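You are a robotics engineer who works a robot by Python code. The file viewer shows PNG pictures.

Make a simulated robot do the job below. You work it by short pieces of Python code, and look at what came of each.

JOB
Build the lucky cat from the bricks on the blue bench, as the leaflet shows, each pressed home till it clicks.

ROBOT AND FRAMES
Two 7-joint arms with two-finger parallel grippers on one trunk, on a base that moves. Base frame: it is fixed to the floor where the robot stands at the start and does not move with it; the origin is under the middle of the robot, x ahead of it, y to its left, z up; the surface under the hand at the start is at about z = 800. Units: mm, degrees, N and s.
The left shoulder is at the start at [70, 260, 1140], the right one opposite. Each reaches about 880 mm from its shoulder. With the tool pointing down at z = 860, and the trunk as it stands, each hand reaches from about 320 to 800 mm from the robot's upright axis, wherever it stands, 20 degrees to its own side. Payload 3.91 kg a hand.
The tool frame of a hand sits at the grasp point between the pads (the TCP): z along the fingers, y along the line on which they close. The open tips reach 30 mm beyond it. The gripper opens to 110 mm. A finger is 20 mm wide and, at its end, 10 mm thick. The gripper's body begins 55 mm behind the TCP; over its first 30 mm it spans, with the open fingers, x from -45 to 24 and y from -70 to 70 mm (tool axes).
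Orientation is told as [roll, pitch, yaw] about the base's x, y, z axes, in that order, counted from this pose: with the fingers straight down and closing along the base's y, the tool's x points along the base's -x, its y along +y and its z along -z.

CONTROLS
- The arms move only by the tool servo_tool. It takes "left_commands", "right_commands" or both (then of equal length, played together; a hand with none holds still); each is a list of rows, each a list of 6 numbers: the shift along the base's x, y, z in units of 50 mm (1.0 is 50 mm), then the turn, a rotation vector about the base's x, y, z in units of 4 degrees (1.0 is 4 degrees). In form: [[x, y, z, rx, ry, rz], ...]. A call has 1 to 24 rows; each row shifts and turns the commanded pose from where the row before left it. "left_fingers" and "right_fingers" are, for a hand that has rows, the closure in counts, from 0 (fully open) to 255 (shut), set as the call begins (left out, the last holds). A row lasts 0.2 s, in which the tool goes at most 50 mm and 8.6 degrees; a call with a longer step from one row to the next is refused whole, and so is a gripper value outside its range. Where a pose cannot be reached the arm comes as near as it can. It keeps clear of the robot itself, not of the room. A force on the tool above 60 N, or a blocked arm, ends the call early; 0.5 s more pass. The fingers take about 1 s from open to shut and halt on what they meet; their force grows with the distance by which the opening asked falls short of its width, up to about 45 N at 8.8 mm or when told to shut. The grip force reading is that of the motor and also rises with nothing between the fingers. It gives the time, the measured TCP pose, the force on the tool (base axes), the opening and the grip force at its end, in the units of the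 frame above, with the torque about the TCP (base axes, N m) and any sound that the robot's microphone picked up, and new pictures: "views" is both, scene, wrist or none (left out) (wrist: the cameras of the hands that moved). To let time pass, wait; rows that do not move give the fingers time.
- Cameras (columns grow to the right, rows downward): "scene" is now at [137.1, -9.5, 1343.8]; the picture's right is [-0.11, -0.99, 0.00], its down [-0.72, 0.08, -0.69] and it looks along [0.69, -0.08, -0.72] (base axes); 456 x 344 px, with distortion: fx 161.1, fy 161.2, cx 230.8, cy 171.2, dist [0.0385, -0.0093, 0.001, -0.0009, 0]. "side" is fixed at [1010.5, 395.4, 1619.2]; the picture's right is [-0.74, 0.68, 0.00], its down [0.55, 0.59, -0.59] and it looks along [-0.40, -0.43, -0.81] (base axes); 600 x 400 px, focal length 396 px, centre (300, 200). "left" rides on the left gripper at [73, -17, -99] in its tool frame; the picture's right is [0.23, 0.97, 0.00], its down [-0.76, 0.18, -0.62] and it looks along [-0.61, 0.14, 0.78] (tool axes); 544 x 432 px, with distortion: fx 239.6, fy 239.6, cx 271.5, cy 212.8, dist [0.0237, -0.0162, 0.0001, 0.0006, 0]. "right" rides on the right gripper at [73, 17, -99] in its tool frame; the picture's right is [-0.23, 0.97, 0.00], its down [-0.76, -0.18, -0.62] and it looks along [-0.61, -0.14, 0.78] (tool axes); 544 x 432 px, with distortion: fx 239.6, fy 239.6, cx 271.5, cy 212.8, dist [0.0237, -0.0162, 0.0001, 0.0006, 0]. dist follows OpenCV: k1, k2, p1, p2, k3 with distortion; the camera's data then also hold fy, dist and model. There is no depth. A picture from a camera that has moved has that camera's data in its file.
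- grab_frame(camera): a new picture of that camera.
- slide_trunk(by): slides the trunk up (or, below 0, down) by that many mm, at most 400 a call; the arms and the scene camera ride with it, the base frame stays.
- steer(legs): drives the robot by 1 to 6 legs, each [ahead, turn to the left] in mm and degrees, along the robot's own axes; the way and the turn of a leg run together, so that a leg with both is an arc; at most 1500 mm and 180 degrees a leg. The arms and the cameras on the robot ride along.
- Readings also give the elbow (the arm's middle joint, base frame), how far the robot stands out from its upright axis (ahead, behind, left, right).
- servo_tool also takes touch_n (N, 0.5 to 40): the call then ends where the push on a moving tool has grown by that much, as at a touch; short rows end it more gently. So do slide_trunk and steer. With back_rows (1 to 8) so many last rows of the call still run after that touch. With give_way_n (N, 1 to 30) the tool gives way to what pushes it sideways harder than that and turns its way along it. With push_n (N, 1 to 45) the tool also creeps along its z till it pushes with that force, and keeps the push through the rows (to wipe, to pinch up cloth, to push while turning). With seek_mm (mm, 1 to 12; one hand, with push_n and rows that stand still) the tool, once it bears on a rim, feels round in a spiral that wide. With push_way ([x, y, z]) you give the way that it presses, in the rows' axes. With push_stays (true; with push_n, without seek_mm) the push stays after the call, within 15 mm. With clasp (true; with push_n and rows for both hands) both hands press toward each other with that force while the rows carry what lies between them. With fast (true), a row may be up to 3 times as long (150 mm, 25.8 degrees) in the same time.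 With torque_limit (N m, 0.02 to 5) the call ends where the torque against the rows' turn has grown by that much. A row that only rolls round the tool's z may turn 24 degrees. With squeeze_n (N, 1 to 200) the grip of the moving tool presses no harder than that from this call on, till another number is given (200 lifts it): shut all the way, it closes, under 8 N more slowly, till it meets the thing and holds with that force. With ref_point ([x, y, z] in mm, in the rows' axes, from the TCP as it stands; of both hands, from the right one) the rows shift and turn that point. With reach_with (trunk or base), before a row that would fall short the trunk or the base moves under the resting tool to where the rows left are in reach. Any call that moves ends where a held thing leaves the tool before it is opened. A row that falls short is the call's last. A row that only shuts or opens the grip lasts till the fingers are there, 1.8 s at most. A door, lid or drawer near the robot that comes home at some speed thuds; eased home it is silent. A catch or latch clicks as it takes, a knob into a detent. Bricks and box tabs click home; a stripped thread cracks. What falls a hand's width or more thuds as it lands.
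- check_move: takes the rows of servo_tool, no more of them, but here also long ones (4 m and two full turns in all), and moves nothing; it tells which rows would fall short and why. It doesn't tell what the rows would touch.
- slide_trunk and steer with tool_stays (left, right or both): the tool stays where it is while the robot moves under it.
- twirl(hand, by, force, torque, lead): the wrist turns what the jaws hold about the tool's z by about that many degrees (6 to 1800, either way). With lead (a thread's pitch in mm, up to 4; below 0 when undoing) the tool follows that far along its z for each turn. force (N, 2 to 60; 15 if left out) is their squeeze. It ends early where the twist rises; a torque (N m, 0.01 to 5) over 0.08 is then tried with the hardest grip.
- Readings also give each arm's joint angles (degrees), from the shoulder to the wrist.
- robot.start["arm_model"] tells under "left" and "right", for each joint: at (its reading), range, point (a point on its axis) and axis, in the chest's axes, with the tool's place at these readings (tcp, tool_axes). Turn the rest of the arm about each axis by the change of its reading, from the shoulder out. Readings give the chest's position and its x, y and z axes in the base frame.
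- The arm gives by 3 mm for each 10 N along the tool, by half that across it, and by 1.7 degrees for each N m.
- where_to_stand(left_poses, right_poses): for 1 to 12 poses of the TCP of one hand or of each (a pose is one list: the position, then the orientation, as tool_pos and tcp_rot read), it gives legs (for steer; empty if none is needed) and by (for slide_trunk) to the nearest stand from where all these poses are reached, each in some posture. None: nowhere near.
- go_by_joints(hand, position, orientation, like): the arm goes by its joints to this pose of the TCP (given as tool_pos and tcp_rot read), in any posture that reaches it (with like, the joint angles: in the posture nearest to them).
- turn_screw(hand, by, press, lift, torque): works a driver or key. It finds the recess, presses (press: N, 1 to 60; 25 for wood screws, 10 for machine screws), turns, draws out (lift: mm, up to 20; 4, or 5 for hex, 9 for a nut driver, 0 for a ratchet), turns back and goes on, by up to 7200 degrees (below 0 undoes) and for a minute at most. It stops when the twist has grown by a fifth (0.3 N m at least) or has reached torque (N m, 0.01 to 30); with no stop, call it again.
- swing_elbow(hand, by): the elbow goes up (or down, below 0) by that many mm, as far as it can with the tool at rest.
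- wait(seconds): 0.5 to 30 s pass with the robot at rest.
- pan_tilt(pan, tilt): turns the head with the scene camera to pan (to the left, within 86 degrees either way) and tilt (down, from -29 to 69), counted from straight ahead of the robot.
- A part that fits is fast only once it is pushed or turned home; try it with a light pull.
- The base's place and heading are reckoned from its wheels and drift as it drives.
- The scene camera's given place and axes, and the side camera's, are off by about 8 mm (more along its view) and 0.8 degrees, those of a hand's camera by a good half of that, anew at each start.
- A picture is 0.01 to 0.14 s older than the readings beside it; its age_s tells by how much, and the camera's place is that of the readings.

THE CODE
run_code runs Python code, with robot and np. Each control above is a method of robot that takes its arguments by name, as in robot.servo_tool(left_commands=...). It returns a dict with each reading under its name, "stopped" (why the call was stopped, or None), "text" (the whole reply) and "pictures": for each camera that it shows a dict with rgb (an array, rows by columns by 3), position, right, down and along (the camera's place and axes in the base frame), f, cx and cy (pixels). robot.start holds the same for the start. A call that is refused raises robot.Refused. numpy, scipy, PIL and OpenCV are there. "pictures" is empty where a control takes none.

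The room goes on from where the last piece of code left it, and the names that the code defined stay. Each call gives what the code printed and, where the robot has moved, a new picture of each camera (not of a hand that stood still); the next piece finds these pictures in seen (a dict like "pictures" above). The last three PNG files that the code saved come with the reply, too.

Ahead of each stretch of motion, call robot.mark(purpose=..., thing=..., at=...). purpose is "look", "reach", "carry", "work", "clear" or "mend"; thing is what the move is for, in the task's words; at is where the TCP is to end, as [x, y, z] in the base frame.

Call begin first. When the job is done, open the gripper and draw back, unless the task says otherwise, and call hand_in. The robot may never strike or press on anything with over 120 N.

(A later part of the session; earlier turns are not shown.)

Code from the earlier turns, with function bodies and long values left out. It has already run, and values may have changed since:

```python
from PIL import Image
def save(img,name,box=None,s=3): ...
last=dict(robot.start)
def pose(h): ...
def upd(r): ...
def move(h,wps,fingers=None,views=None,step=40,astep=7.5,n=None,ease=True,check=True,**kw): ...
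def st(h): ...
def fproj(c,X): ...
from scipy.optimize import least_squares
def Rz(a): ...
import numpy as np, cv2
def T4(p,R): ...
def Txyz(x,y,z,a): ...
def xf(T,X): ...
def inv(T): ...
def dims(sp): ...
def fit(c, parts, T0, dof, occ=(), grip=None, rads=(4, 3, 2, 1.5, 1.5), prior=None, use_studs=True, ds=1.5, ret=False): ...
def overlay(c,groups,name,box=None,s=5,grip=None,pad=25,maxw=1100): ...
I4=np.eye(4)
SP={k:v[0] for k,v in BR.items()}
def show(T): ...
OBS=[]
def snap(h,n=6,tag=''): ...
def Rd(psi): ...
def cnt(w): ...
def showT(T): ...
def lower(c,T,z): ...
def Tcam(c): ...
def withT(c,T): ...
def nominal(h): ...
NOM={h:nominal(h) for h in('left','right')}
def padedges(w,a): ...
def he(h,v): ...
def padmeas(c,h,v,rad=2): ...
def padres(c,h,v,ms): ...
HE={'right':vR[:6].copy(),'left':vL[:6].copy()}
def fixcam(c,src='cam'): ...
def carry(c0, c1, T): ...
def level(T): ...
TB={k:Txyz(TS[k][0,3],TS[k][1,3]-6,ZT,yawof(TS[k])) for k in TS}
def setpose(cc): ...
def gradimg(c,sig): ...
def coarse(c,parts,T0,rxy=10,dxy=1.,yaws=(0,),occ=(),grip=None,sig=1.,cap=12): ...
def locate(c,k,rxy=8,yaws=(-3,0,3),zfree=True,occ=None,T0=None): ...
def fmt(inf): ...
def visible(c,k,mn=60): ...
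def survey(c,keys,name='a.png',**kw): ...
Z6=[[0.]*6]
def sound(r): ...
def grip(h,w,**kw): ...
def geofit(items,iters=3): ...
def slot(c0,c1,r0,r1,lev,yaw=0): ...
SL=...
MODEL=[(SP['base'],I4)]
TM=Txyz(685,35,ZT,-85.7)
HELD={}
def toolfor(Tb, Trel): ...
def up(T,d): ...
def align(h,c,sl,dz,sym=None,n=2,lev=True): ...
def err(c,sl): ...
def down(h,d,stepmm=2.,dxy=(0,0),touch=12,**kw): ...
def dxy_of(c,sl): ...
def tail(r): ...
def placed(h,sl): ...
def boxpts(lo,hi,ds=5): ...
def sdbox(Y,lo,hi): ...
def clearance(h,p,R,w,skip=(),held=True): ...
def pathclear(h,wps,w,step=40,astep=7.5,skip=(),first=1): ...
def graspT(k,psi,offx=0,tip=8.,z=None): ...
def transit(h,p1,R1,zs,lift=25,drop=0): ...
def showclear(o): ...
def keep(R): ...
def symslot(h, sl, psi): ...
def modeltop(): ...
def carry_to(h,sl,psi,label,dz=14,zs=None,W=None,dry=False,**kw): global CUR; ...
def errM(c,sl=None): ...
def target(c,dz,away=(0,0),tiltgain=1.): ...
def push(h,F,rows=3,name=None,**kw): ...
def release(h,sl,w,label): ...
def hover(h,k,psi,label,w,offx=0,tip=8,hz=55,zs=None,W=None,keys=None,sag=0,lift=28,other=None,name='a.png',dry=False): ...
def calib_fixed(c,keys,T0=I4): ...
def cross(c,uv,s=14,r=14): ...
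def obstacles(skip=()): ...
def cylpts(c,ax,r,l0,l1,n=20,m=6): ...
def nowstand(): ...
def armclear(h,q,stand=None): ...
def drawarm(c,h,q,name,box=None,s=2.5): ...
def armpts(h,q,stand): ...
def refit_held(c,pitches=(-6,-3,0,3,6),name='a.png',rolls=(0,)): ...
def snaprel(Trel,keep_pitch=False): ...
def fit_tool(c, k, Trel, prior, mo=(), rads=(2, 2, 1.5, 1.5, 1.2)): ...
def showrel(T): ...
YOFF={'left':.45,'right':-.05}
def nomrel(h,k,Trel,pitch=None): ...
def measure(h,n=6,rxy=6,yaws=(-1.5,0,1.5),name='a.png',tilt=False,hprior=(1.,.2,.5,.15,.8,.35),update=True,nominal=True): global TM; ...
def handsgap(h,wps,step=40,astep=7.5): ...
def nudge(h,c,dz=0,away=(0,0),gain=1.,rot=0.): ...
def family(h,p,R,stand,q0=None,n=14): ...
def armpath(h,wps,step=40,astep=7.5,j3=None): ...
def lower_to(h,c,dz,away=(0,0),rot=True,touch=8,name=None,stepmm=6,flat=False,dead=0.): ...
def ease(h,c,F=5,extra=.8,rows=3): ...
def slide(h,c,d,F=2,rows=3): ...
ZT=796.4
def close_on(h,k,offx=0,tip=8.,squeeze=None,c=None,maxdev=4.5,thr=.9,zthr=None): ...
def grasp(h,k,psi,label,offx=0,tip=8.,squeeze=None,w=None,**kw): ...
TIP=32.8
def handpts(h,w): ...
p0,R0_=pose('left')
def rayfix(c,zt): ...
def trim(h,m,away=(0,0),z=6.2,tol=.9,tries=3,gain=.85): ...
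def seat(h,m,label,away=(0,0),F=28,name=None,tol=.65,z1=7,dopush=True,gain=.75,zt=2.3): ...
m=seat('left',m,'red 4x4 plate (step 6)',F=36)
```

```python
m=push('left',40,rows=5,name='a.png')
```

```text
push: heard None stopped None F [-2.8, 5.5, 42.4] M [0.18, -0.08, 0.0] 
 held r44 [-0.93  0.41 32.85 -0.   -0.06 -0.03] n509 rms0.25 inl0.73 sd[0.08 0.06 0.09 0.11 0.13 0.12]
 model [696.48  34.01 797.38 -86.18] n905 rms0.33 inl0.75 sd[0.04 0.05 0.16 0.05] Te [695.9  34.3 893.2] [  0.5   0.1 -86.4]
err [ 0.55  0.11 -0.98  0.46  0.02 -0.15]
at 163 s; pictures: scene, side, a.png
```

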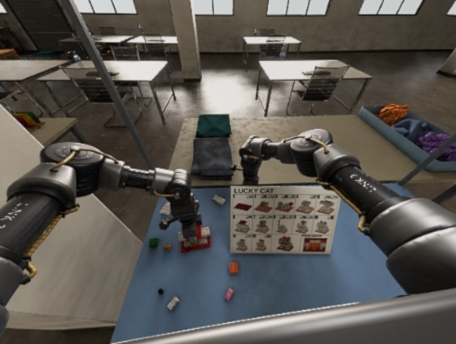

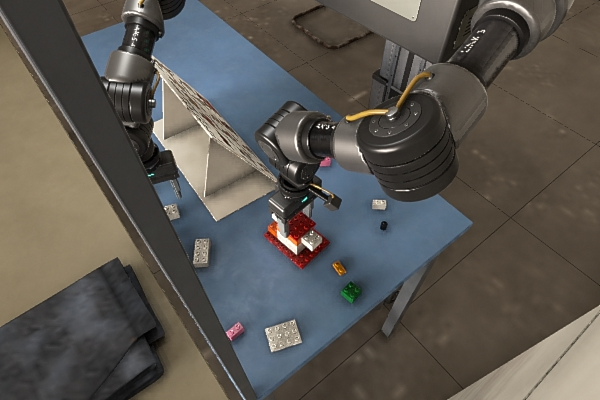

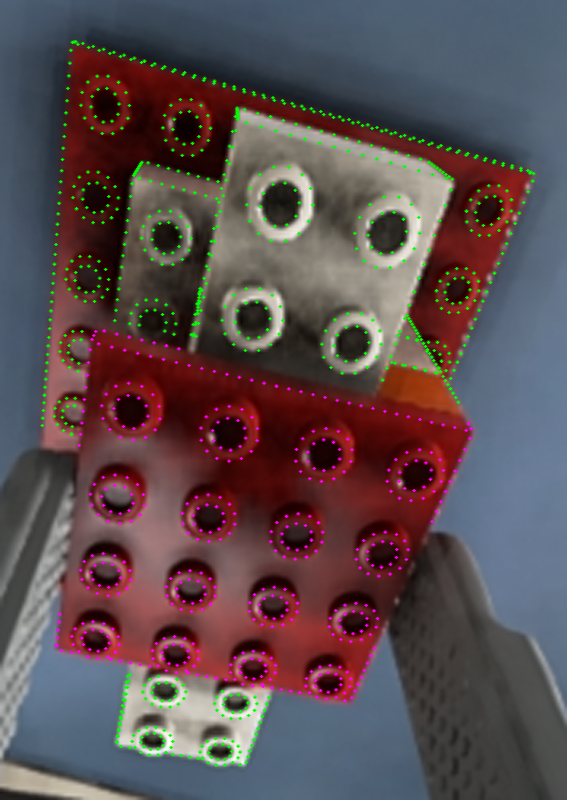

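```python
def rock(h,c,axis,deg,F,rows=4,name=None):
    ax=c['TM'][:3,:3]@np.array(axis,float);rw=[[0,0,0]+[float(x) for x in ax*deg/4/2]]*2+Z6*(rows-2)
    r=upd(robot.servo_tool(**{h+'_commands':rw},push_n=F,ref_point=[0,0,-33]))
    print('rock: heard',r.get('heard'),r['stopped'],'F',last[h+'_ft_force'],'M',last[h+'_moment'])
    c=measure(h,rxy=2,yaws=(0,),name=name,update=False)
    if HELD.get(h): print('err',errM(c))
    return c
m=rock('left',m,(1,0,0),-1.0,40)
```

```text
rock: heard None None F [-4.5, 5.3, 41.4] M [0.23, -0.47, 0.08]
 held r44 [-0.99  0.42 32.83  0.   -0.06 -0.04] n509 rms0.26 inl0.72 sd[0.08 0.06 0.09 0.11 0.13 0.12]
 model [695.22  33.73 797.67 -86.2 ] n894 rms0.33 inl0.75 sd[0.05 0.05 0.16 0.05] Te [694.9  34.1 893.3] [  0.2  -0.1 -86.4]
err [ 0.6   0.18 -1.18  0.17 -0.13 -0.16]
at 164 s; pictures: scene, side
```

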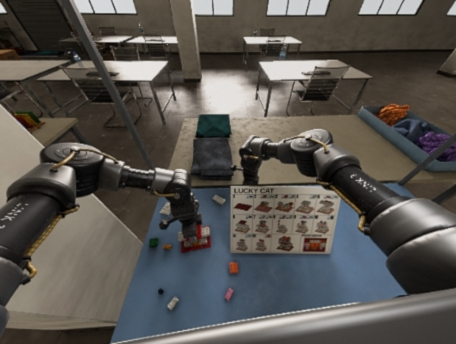

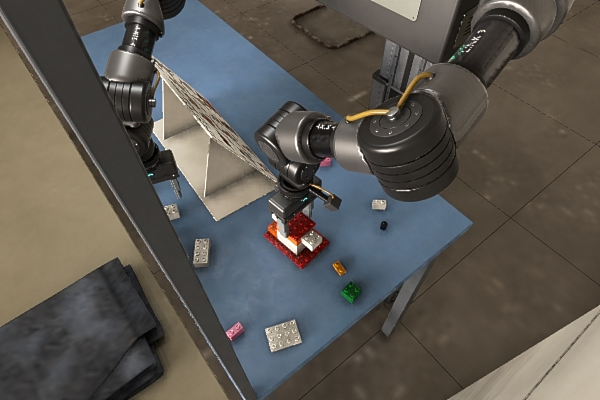

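```python
g=robot.grab_frame(camera='left');print(list(g.keys()),repr(g['text']))
SOUNDS=[]
def grab(cam,n=1):
    acc=None
    for i in range(n):
        r=robot.grab_frame(camera=cam);c=r['pictures'][cam]
        if r.get('heard') or 'heard' in r['text']: print('   (heard in picture reply)',r.get('heard'),r['text'][-80:]);SOUNDS.append((last['time_s'],r['text']))
        acc=c['rgb'].astype(float) if acc is None else acc+c['rgb']
    c=dict(c);c['rgb']=np.clip(acc/n+.5,0,255).astype(np.uint8);c['rgbf']=acc/n
    return c
c=fixcam(snap('left',n=16));occ=[(SP['r44'],m['Tb'])]
Tp,inf=fit(c,[(SP['r44'],I4)],m['Tb'],range(6),(),c['grip'],rads=(1.5,1.5,1.2),ds=1.);print('plate',showT(inv(m['TM']@CUR)@Tp),fmt(inf))
Ta,inf=fit(c,[(SP['w28'],I4)],m['TM']@SL['ARM'],range(6),occ,c['grip'],rads=(1.5,1.5,1.2),ds=1.,prior=[9,9,9,.2,.2,9]);print('2x8',showT(inv(m['TM']@SL['ARM'])@Ta),fmt(inf))
A=inv(Ta@inv(SL['ARM'])@SL['COL'])@Tp;print('plate vs 2x8',A[:3,3])
save(c,'a.png',(195,90,365,250),7)
```

```text
['stopped', 'text', 'taken', 'pictures'] 'taken'
plate [ 0.15 -0.63 -1.15 -0.33  0.04 -0.29] n560 rms0.25 inl0.73 sd[0.08 0.15 0.23 0.26 0.35 0.15]
2x8 [-0.02  0.05  0.06 -0.07  0.06 -0.04] n436 rms0.28 inl0.77 sd[0.09 0.08 0.22 0.18 0.14 0.06]
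plate vs 2x8 [ 0.62  0.08 -1.21]
at 164 s; pictures: a.png
```

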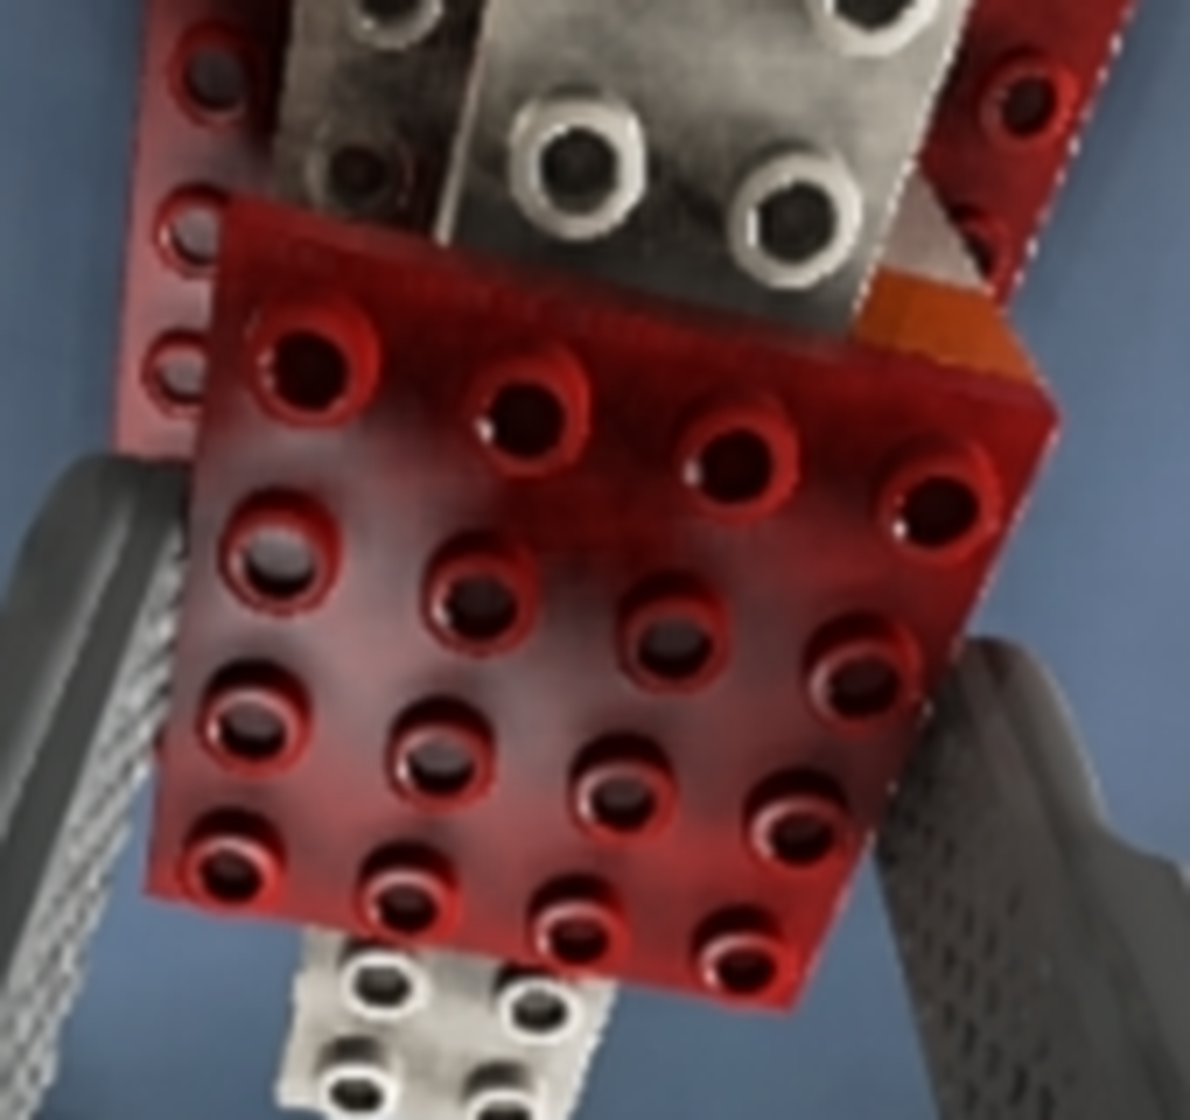

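```python
p0,_=pose('left')
robot.mark(purpose='work',thing='red 4x4 plate (step 6): light pull to check',at=[float(p0[0]),float(p0[1]),float(p0[2]+4)])
r=upd(robot.servo_tool(left_commands=[[0,0,8/50,0,0,0],[0,0,4/50,0,0,0],[0,0,2.5/50,0,0,0],[0,0,2/50,0,0,0]]+Z6*2));print(r['stopped'],r.get('heard'),r.get('left_mean force'),last['left_tool_pos'],last['left_ft_force'])
TMs=TM.copy();m=measure('left',rxy=3,tilt=True,update=False);print(errM(m))
```

```text
None click [0.11, 0.05, -0.29] [695.9, 34.1, 893.3] [-0.5, -0.5, -0.4]
 held r44 [-0.98  0.4  32.83  0.   -0.07 -0.04] n501 rms0.26 inl0.72 sd[0.08 0.06 0.09 0.11 0.13 0.12]
 model [694.24  35.67 798.51 -86.08] n771 rms0.37 inl0.61 sd[0.05 0.06 0.18 0.06] Te [695.3  36.1 894.1] [ -1.3  -0.1 -86.6]
  6dof [693.82  35.64 798.41  -0.81   0.04 -86.37] n863 rms0.31 inl0.73 sd[0.07 0.07 0.17 0.09 0.09 0.06]
[ 0.67  0.78 -1.28 -1.29 -0.16 -0.52]
at 165 s; pictures: scene, right, side, a.png
```

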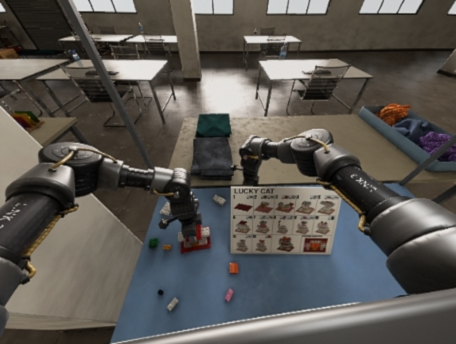

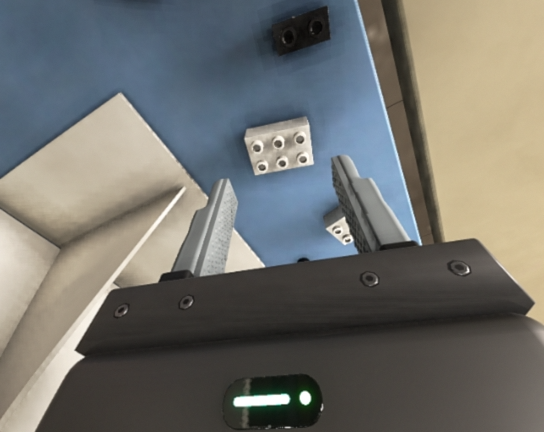

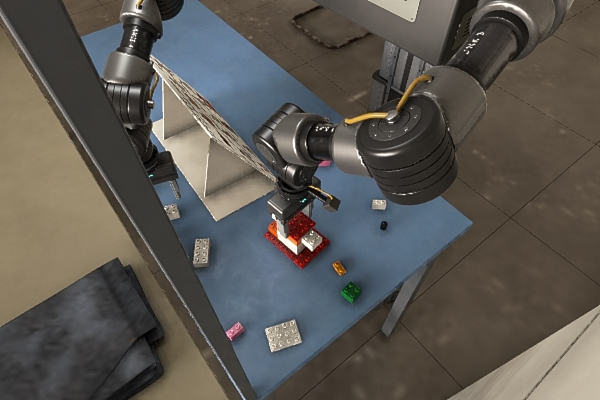

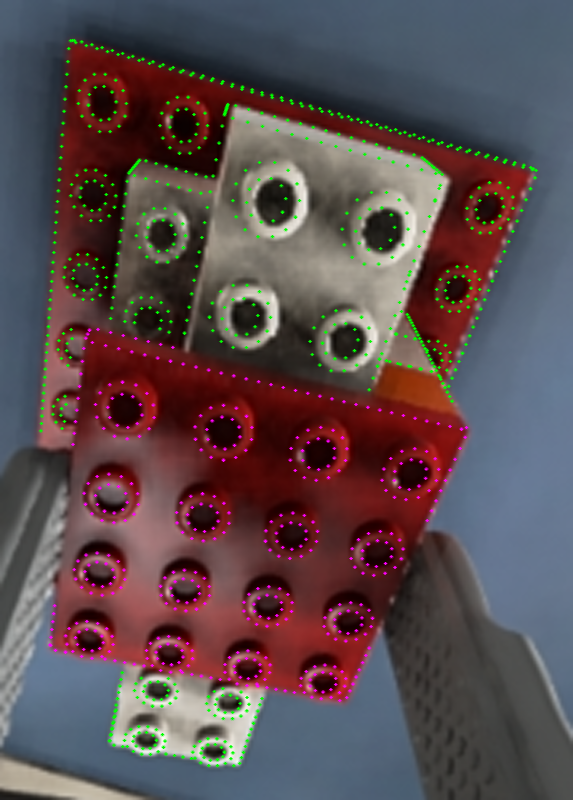

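```python
print(showT(inv(m['TM6']@SL['COL'])@m['Tb']))
robot.mark(purpose='work',thing='red 4x4 plate (step 6): set down and press',at=[float(x) for x in p0])
ax=m['TM'][:3,0];rw=[[0,0,-1.5/50]+[float(x) for x in ax*.8/4]]+Z6*2
r=upd(robot.servo_tool(left_commands=rw,push_n=20,ref_point=[0,0,-97]));print(r.get('heard'),last['left_ft_force'],last['left_moment'])
m=measure('left',rxy=3,tilt=True,update=False,name=None);print(errM(m))
```

```text
[ 0.61  0.32 -1.17 -0.21  0.48 89.77]
None [-2.1, 1.3, 21.9] [0.08, -0.11, 0.04]
 held r44 [-1.    0.39 32.84  0.   -0.07 -0.03] n503 rms0.25 inl0.72 sd[0.08 0.06 0.09 0.11 0.13 0.12]
 model [695.38  33.67 796.86 -86.35] n900 rms0.33 inl0.76 sd[0.05 0.05 0.16 0.05] Te [695.2  34.  892.5] [ -0.1  -0.1 -86.5]
  6dof [695.37  33.72 796.86  -0.01   0.1  -86.35] n902 rms0.32 inl0.77 sd[0.06 0.08 0.17 0.09 0.08 0.05]
[ 0.68  0.17 -1.24 -0.12 -0.14 -0.14]
at 166 s; pictures: scene, side
```

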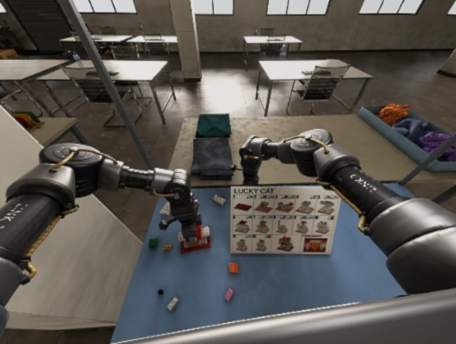

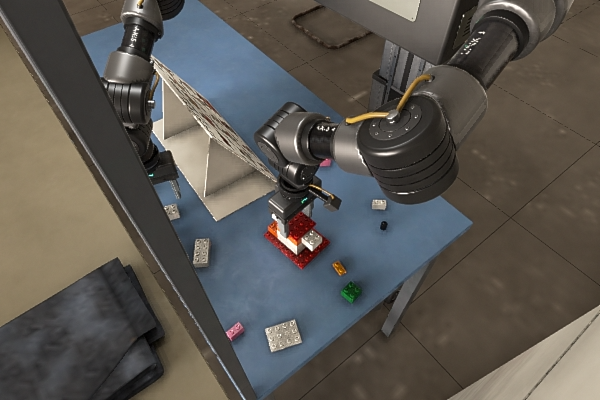

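```python
for h in('left','right'):
    cs=[o for o in OBS if o['hand']==h and (o['tag'].startswith('hover') or o['tag'].startswith('at ') or o['w']>100)]
    print(h,[round(o['w']) for o in cs])
    v=np.r_[HE[h],9.5,.1]
    for rad in(2,1.5,1.2):
        MS=[padmeas(o,h,v,rad) for o in cs]
        def f(x):
            vv=np.r_[x[:3],HE[h][3:],x[3:5]]
            return np.concatenate([padres(o,h,vv,ms) for o,ms in zip(cs,MS)])
        s=least_squares(f,np.r_[v[:3],v[6:]],loss='soft_l1',f_scale=.3);v=np.r_[s.x[:3],HE[h][3:],s.x[3:]]
    print(h,'shift of mount',(v[:3]-HE[h][:3]).round(2),'a,dw',v[6:].round(2),np.sqrt(np.diag(np.linalg.inv(s.jac.T@s.jac))).round(2),np.median(np.abs(s.fun)).round(2))
o=[o for o in OBS if o['tag']=='at r44'][-1]
def fingerpic2(c,box,s=12):
    tc=withT(c,he(c['hand'],HE[c['hand']]));w=c['w']
    im=cv2.resize(c['rgb'][box[1]:box[3],box[0]:box[2]],None,fx=s,fy=s,interpolation=cv2.INTER_CUBIC);im=np.clip((im/255.)**.6*300,0,255).astype(np.uint8)
    for sy in(-1,1):
        for x in(-9.5,9.5):
            for z,col in((32.8,(255,255,0)),(30,(255,0,0)),(20,(255,0,0))):
                for t in(0,10):
                    u=(fproj(tc,np.array([x,sy*(w/2+t),z]))-box[:2]+.5)*s;cv2.circle(im,(int(u[0]),int(u[1])),2,col,-1)
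    return im
Image.fromarray(np.hstack([fingerpic2(o,(170,135,225,195)),fingerpic2(o,(320,165,375,225))])).save('a.png')
```

```text
left [110, 50, 50, 46, 46, 46, 46, 46, 46, 46, 62, 62, 57, 48, 78, 78, 78, 78]
left shift of mount [ 1.28 -0.49 -2.95] a,dw [9.92 1.06] [0.21 0.06 0.39 0.06 0.09] 0.18
right [110, 52, 52, 52, 46, 46, 62, 62, 62]
right shift of mount [ 0.19  0.03 -0.71] a,dw [9.94 0.38] [0.23 0.05 0.45 0.08 0.1 ] 0.18
at 166 s; pictures: a.png
```

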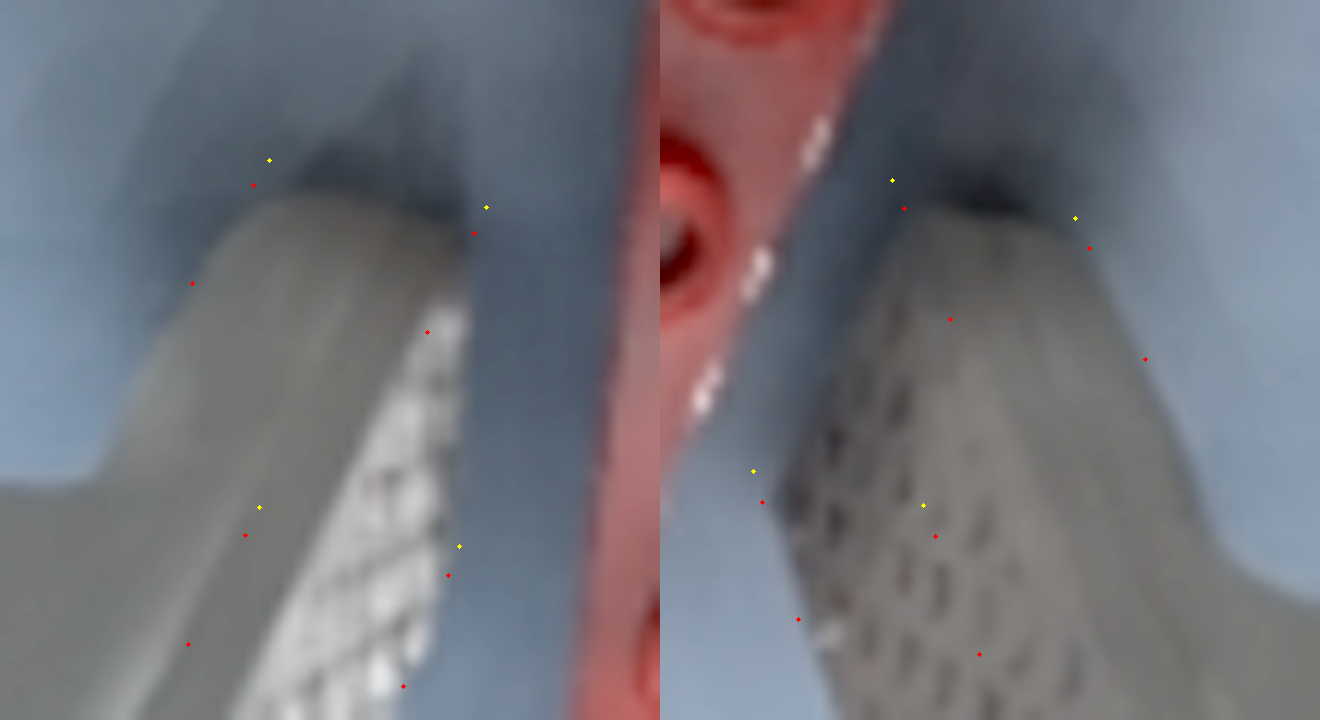

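```python
FX={'left':-1.28,'right':-.2}
release('left','COL',76,'red 4x4 plate (step 6)')
TB['y12']=Txyz(676.3,155.8,ZT,78)
pl,Rl=pose('left')
c=hover('left','y12',-102,'yellow 1x2 plate (step 7)',76,offx=FX['left'],tip=10.2,hz=40,sag=6,W=[(pl+[0,0,26],Rl),([684,120,915],Rd(-98))],keys=['g22'])
```

```text
released w 75.6 F [-0.5, -0.1, 0.8] None
7(f:M10) 12(f:Ms10) 14 16 14 20 24 23 23 32 36 41
at grasp {'finger': (37.9, 'M0'), 'body': (25.9, 'Ms8')}
hover off [ 0.4  1.3 -3.5] elbow [660.3, 354.0, 1268.7]
y12 [676.51 155.02 796.1   78.55] d [ 0.21 -0.78 -0.3   0.55] n142 rms0.25 inl0.90 sd[0.49 0.15 1.03 0.6 ]
g22 [701.11 215.2  795.04   4.11] d [ 3.07 -0.22  0.98 -0.45] n242 rms0.34 inl0.63 sd[0.11 0.08 0.51 0.3 ]
at 169 s; pictures: scene, left, side, a.png
```

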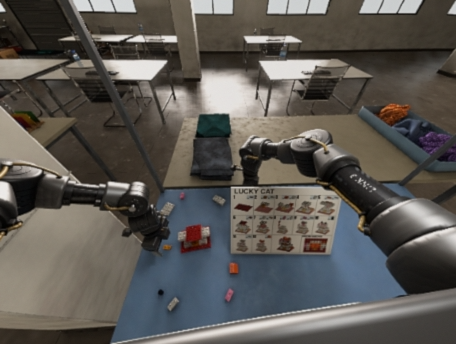

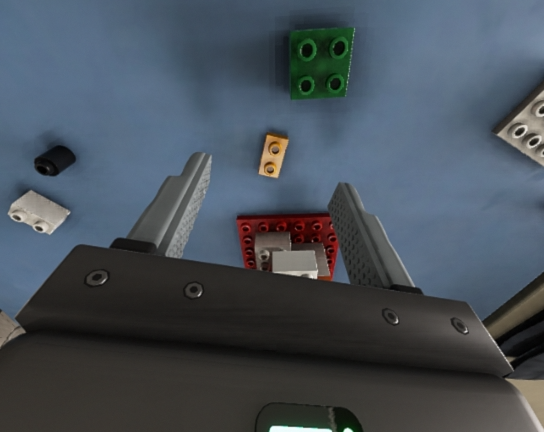

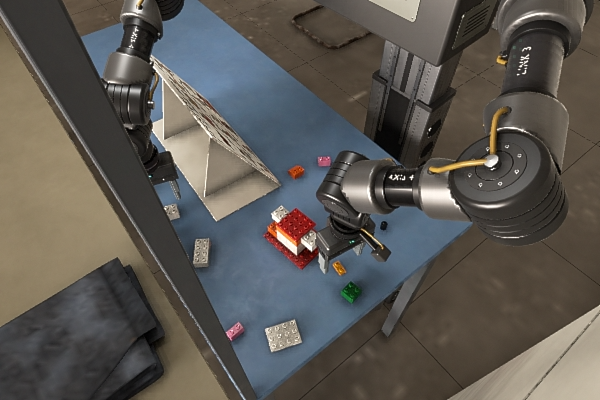

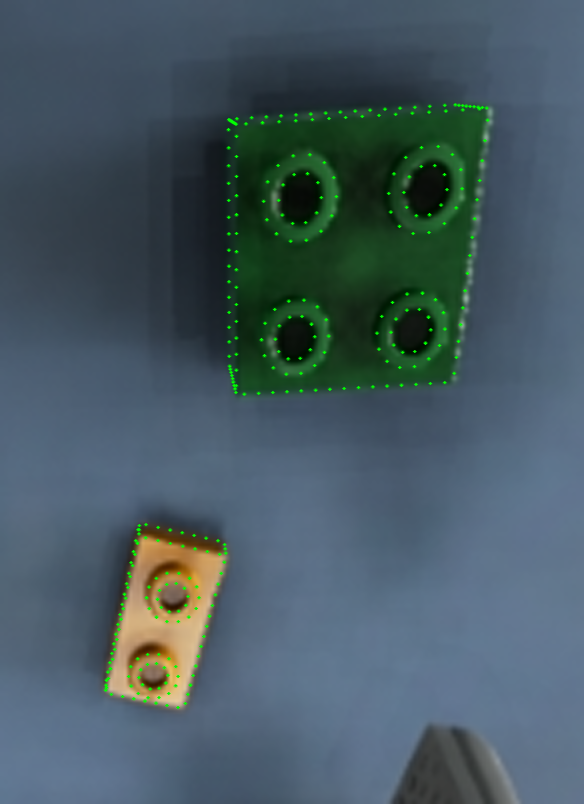

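```python
def zref(c,keys=(),model=True):
    zs=[(ZT,.7)]
    if model:
        T,inf=fit(c,MODEL,TM,[0,1,2,5],(),c['grip'],rads=(3,2,1.5,1.5))
        if inf['inl']>.55 and inf['n']>200: zs.append((T[2,3],max(inf['sd'][2]*2,.6)))
    for k in keys:
        if k in TB and visible(c,k,30):
            T,inf=locate(c,k,3,(0,))
            if inf['inl']>.65: zs.append((T[2,3],max(inf['sd'][2]*1.5,.4)))
    z=np.array(zs);w=1/z[:,1]**2;print('  z refs',z.round(2).tolist());return float((z[:,0]*w).sum()/w.sum())
def relpose(h,k,keys=(),n=8,model=True):
    c=fixcam(snap(h,n=n,tag='at '+k));setpose(c);T,inf=locate(c,k,rxy=4,yaws=(-1,0,1))
    z=zref(c,[k]+list(keys),model);T=lower(c,T,z)
    T,inf=fit(c,[(SP[k],I4)],T,[0,1] if SP[k][2]=='r' else [0,1,5],(),c['grip'],rads=(1.5,1.5),ds=1.)
    c['T']=T;c['rel']=inv(c['Te'])@T;TB[k]=T;print(' rel',showrel(c['rel']),fmt(inf),'z',round(z,2),'F',last[h+'_ft_force']);return c
p_,R_t,ps=graspT('y12',-102,FX['left'],10.2,z=ZT)
robot.mark(purpose='reach',thing='yellow 1x2 plate (step 7)',at=[float(x) for x in p_])
r=move('left',[(p_+[0,0,5],R_t)],step=12,fingers=cnt(25))
c=relpose('left','y12');overlay(c,[[(SP['y12'],c['T'])]],'a.png',grip=c['grip'],s=9,pad=22);
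```

```text
z refs [[796.4, 0.7], [795.24, 1.34]]
 rel [-0.2  -0.58 45.62  0.1  -0.12  0.61] n172 rms0.28 inl0.80 sd[0.12 0.09 0.52] z 796.15 F [-0.7, -0.2, -1.0]
at 170 s; pictures: scene, left, side, a.png
```

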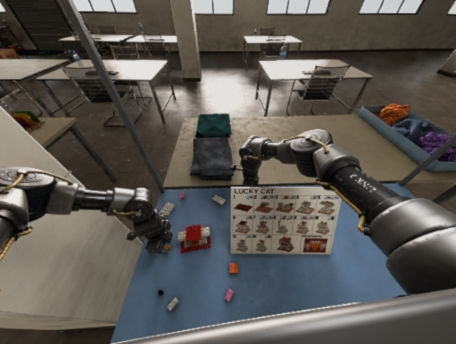

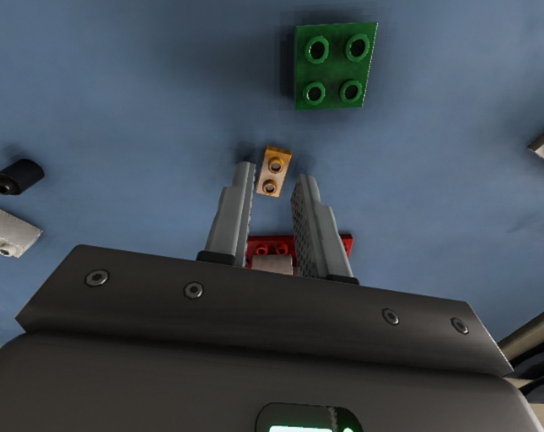

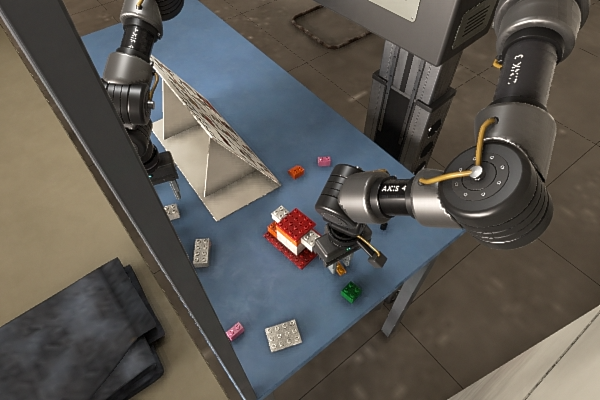

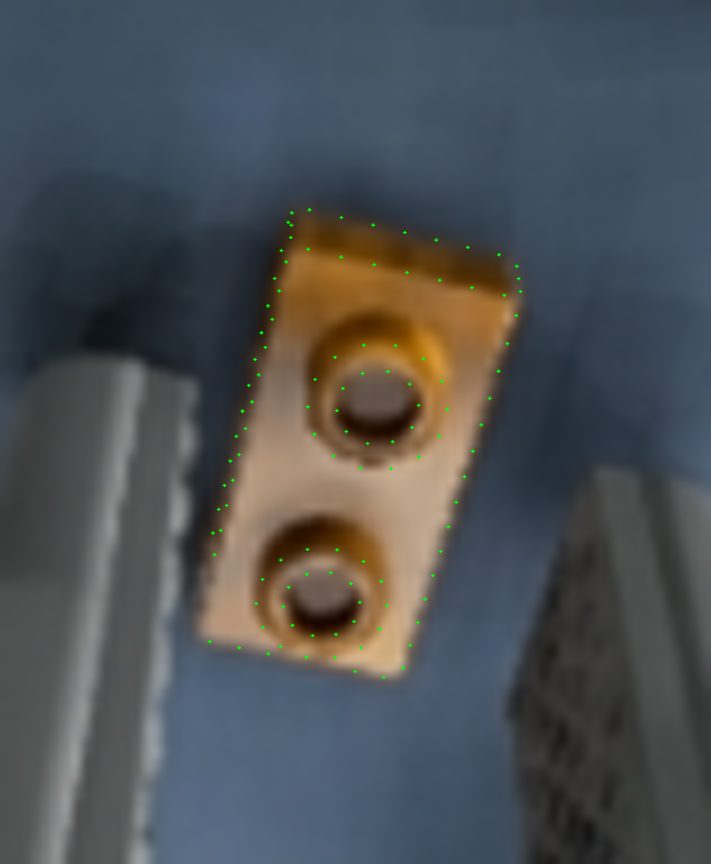

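```python
def shift_rows(c,dev,n,yaw=0):
    d=c['Te'][:3,:3]@np.array(dev,float);rows=[[0,0,float(d[2]/n/50),0,0,0] for i in range(n)];rows[0][0]=float(d[0]/50);rows[0][1]=float(d[1]/50);rows[0][5]=float(yaw/4);return rows
dev=c['rel'][:3,3]-[FX['left'],.45,38.3];dev[:2]*=.85
rows=shift_rows(c,dev,5)
r=upd(robot.servo_tool(left_commands=rows,left_fingers=int(round(cnt(13))),touch_n=3));print(r['stopped']);st('left')
c=fixcam(snap('left',n=8));setpose(c);T=c['Te']@inv(c['Te'])@TB['y12']
overlay(c,[[(SP['y12'],T)]],'a.png',s=9,pad=22);print(showrel(inv(c['Te'])@T))
```

```text
None
left t 171.6 pos [674.5, 155.4, 836.7] rot [0.0, 0.0, -101.5] F [0.8, -0.7, 2.8] M [-0.02, 0.01, -0.01] w 13.4 gf 0.1 q [75.6, 29.5, -122.8, 102.8, -53.0, -20.5, 58.6]
[-1.54  1.19 38.78 -0.02 -0.12  0.71]
at 172 s; pictures: scene, left, side, a.png
```

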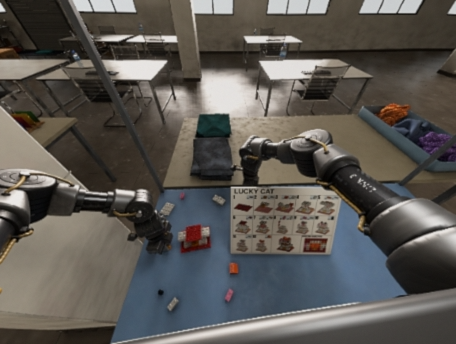

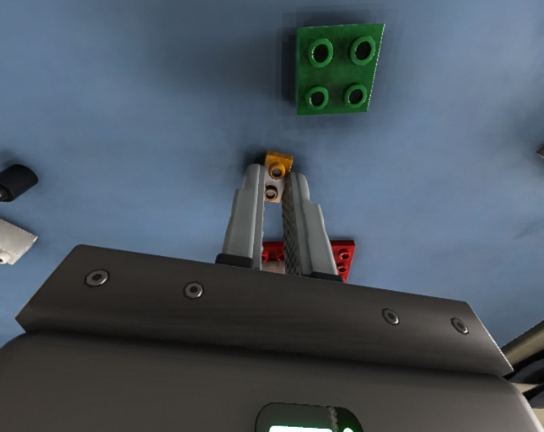

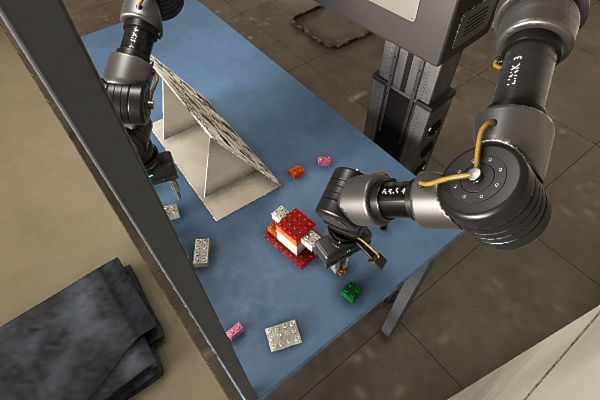

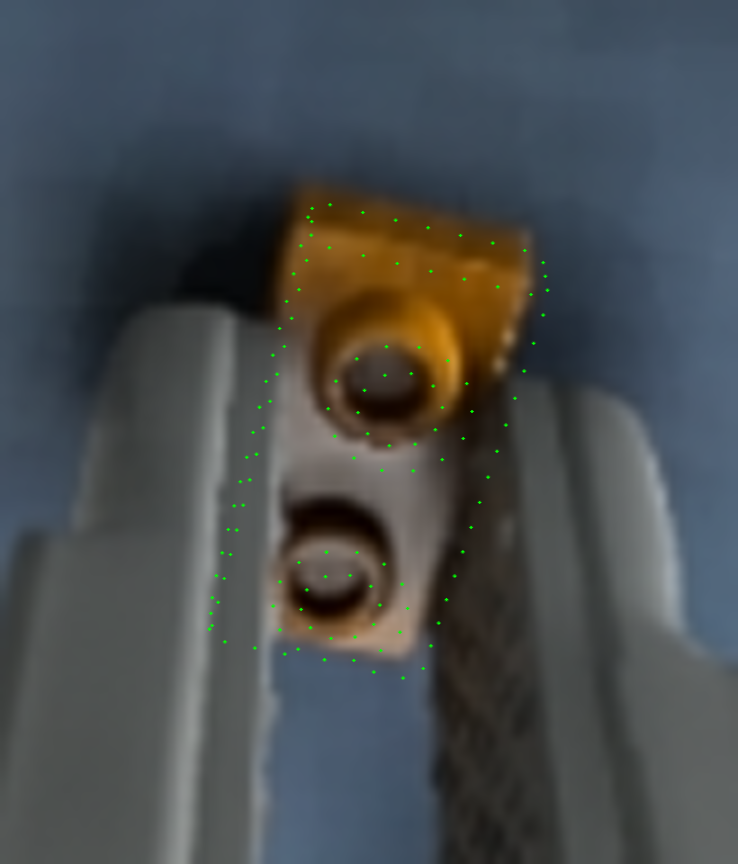

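```python
r=grip('left',0,squeeze_n=25);st('left')
c=fixcam(snap('left',n=10,tag='grip y12'));setpose(c)
T0=T4([-.2,.45,39.25],Rz(-.25)@np.round(inv(c['Te'])[:3,:3]@TB['y12'][:3,:3]))
T,s_=coarse(c,[(SP['y12'],I4)],c['Te']@T0,2,.4,(0,),(),c['grip'])
Tb,inf=fit_tool(c,'y12',inv(c['Te'])@T,[2,.3,.05,.1,.1,.5]);print(showrel(inv(c['Te'])@Tb),fmt(inf))
overlay(c,[[(SP['y12'],Tb)]],'a.png',s=9,box=(235,135,320,225),grip=c['grip']);HELD['left']=('y12',inv(c['Te'])@Tb)
```

```text
left t 172.4 pos [674.0, 155.3, 836.7] rot [0.0, 0.0, -101.5] F [0.3, -0.6, 3.4] M [0.04, -0.01, 0.0] w 8.4 gf 28.1 q [75.6, 29.5, -122.8, 102.9, -53.0, -20.7, 58.6]
[-0.32  0.74 39.25 -0.   -0.   -0.28] n60 rms0.30 inl0.60 sd[0.17 0.17 0.05 0.1  0.1  0.46]
at 172 s; pictures: scene, left, side, a.png
```

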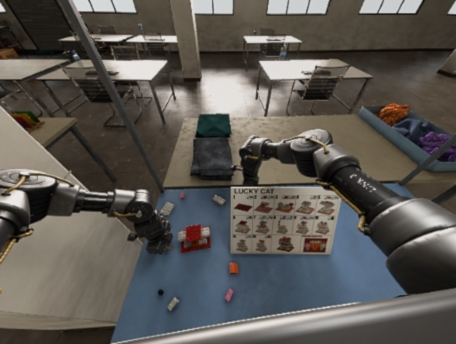

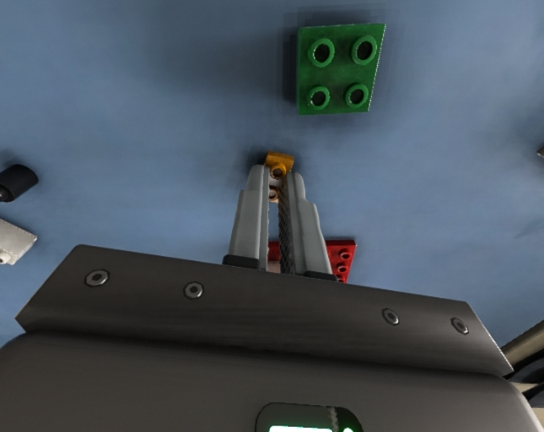

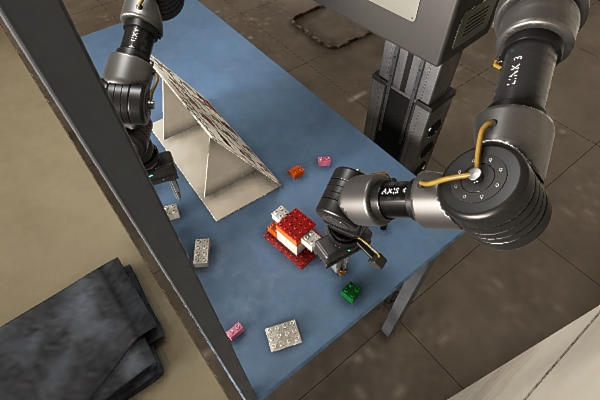

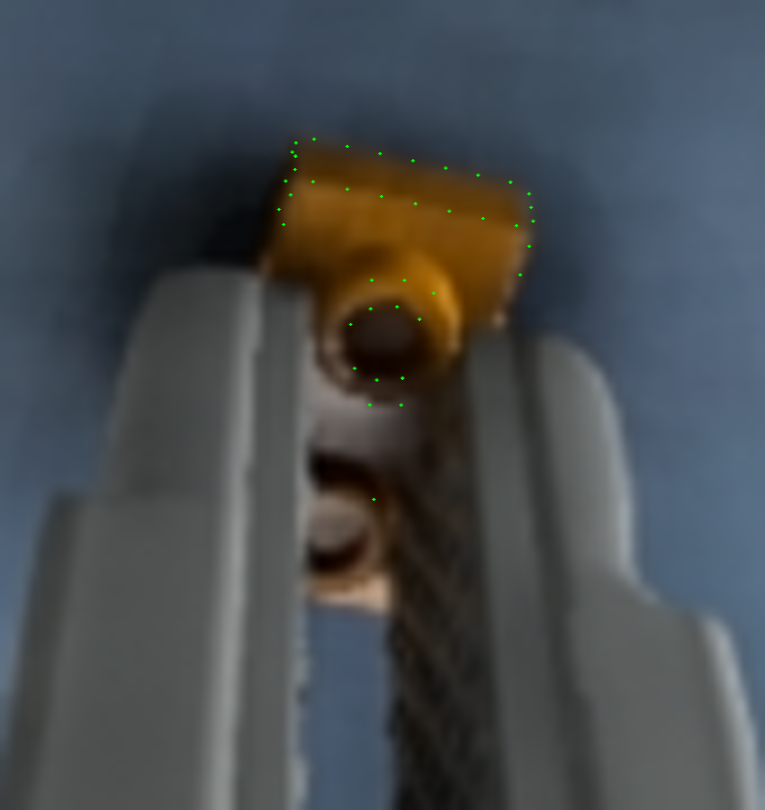

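```python
TIPS={'left':32.85,'right':31.5}
def fixcam(c,src='cam'):
    h=c['hand']
    if 'Traw' not in c: c['Traw']=Tcam(c)
    Te=c['Traw']@inv(NOM[h]) if src=='cam' else c['Tt']
    d=withT(c,Te@he(h,HE[h]));d['Te']=Te;d['grip']=(Te@T4([FX[h],YOFF[h],TIPS[h]-30],np.eye(3)),c['w']+(2.4 if h=='left' else 1.4));return d
p0,R0_=pose('left')
m=carry_to('left','BELL',-86.3,'yellow 1x2 plate (step 7)',dz=14,W=[(p0+[0,0,30],R0_),([674,125,915],Rd(-97)),([671,50,925],Rd(-87))],step=32);print(errM(m))
```

```text
29 29 34 27 17 15 14 12(h:Ms10) 12(h:Ms10) 14 12(h:Ms10) 10(h:Ms10)
seat {'finger': (2.1, 'Ms10'), 'body': (86.9, 'Ms10')}
 held y12 [-0.33  0.45 39.25 -0.    0.   -0.26] n75 rms0.30 inl0.65 sd[0.18 0.13 0.1  0.12 0.15 0.29]
 model [695.64  35.12 795.96 -86.51] n1368 rms0.34 inl0.69 sd[0.05 0.06 0.19 0.07] Te [669.9  34.  918.5] [ -0.3   0.  -86.8]
err [ 0.17  1.49 12.85  0.27 -0.05 -0.01]
[-0.17 -1.49 12.85 -0.27  0.05 -0.01]
at 174 s; pictures: scene, left, side, a.png
```

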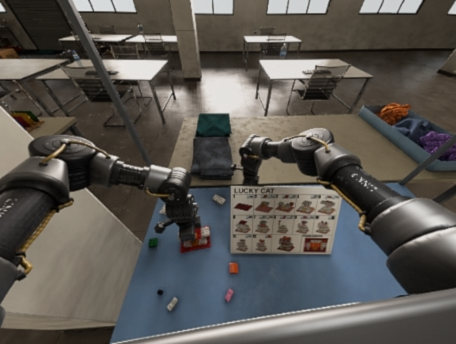

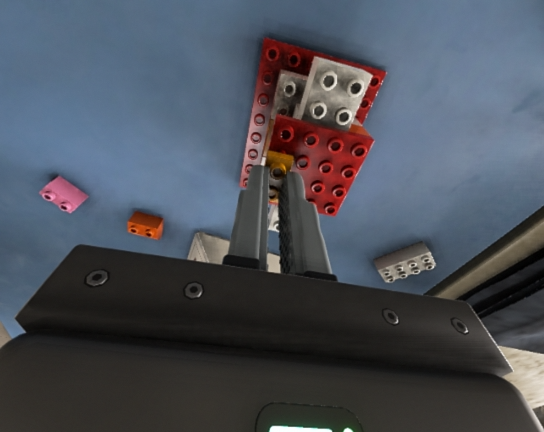

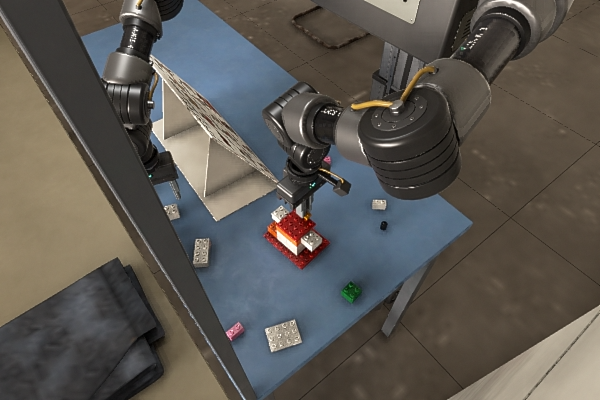

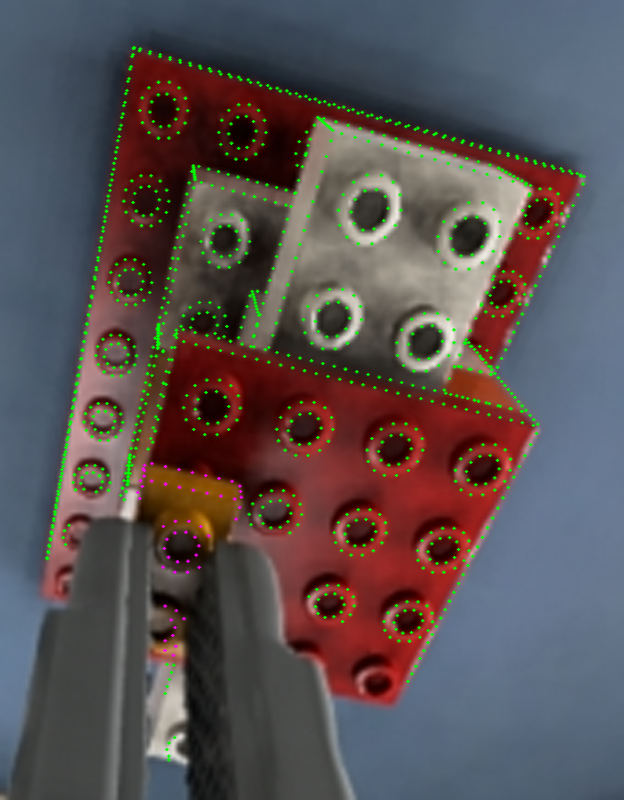

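```python
m=seat('left',m,'yellow 1x2 plate (step 7)',F=15,name='a.png')
```

```text
lower: stopped None F [0.6, 0.3, 0.3] None
 held y12 [-0.3   0.52 39.25 -0.    0.   -0.2 ] n76 rms0.25 inl0.66 sd[0.17 0.13 0.1  0.12 0.15 0.28]
 model [697.13  35.03 798.38 -86.38] n1244 rms0.36 inl0.64 sd[0.05 0.06 0.19 0.07] Te [672.9  34.  915.7] [ -0.2  -0.1 -86.6]
err [-0.14  0.15  7.64 -0.25 -0.11 -0.05]
lower: stopped None F [-0.4, 1.3, 6.8] None
 held y12 [-0.3   0.51 39.25 -0.    0.   -0.21] n79 rms0.26 inl0.79 sd[0.15 0.13 0.1  0.12 0.15 0.29]
 model [696.53  35.24 797.25 -86.45] n1207 rms0.34 inl0.65 sd[0.05 0.06 0.18 0.07] Te [671.5  35.  910.6] [ -0.2  -0.1 -86.7]
err [-0.93 -0.69  3.66 -0.22 -0.1  -0.08]
if seated in the lead-in [-0.78 -0.65  3.4 ]  if on the tops [-1.3  -0.78  4.3 ]
HALT before push
at 176 s; pictures: scene, left, side
```

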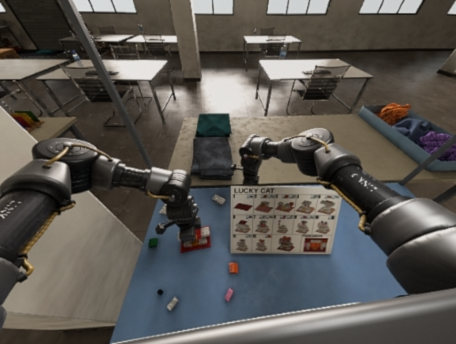

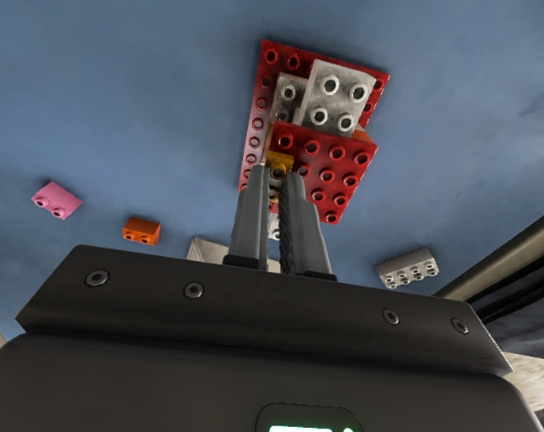

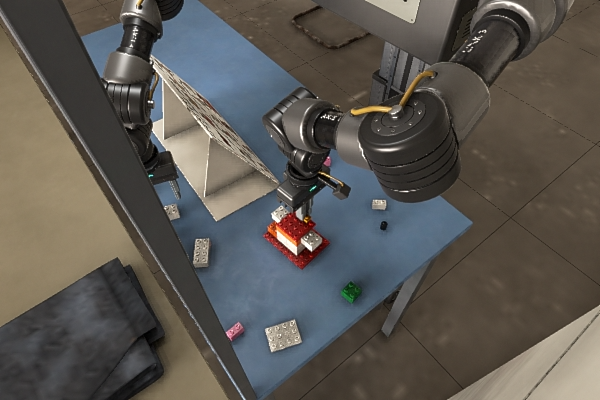

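```python
m=slide('left',m,(1.4,.9),F=1.5,rows=4);print(rayfix(m,3.4),rayfix(m,4.3))
```

```text
slide (1.4, 0.9) F [-0.2, 0.4, -0.2] None None
 held y12 [-0.31  0.54 39.24 -0.    0.   -0.18] n77 rms0.25 inl0.69 sd[0.15 0.13 0.1  0.12 0.15 0.29]
 model [695.76  33.68 798.49 -86.47] n1250 rms0.36 inl0.65 sd[0.05 0.06 0.18 0.07] Te [671.8  31.9 911.4] [ -0.3  -0.1 -86.8]
err [ 0.69  0.34  3.3  -0.26 -0.09 -0.17]
[0.63 0.33 3.4 ] [0.1 0.2 4.3]
at 177 s; pictures: scene, side
```

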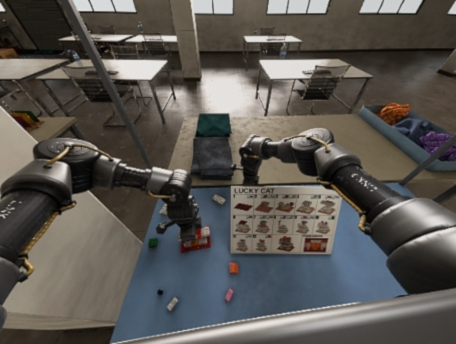

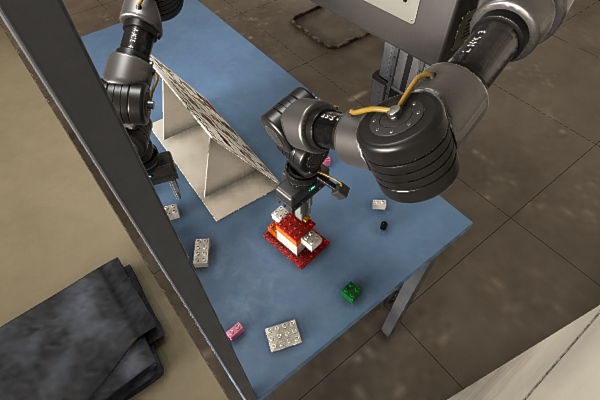

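```python
m=push('left',15,rows=4,name='a.png')
```

```text
push: heard click stopped None F [0.1, 1.1, 13.2] M [0.1, 0.0, -0.01] heard: click
 held y12 [-0.32  0.5  39.24 -0.    0.   -0.21] n56 rms0.23 inl0.87 sd[0.15 0.13 0.1  0.12 0.15 0.29]
 model [696.33  34.53 796.42 -86.24] n1220 rms0.36 inl0.66 sd[0.05 0.06 0.17 0.07] Te [672.   33.  905.6] [ -0.1  -0.1 -86.7]
err [ 0.28  0.09 -0.48 -0.09 -0.08 -0.25]
at 178 s; pictures: scene, left, side, a.png
```

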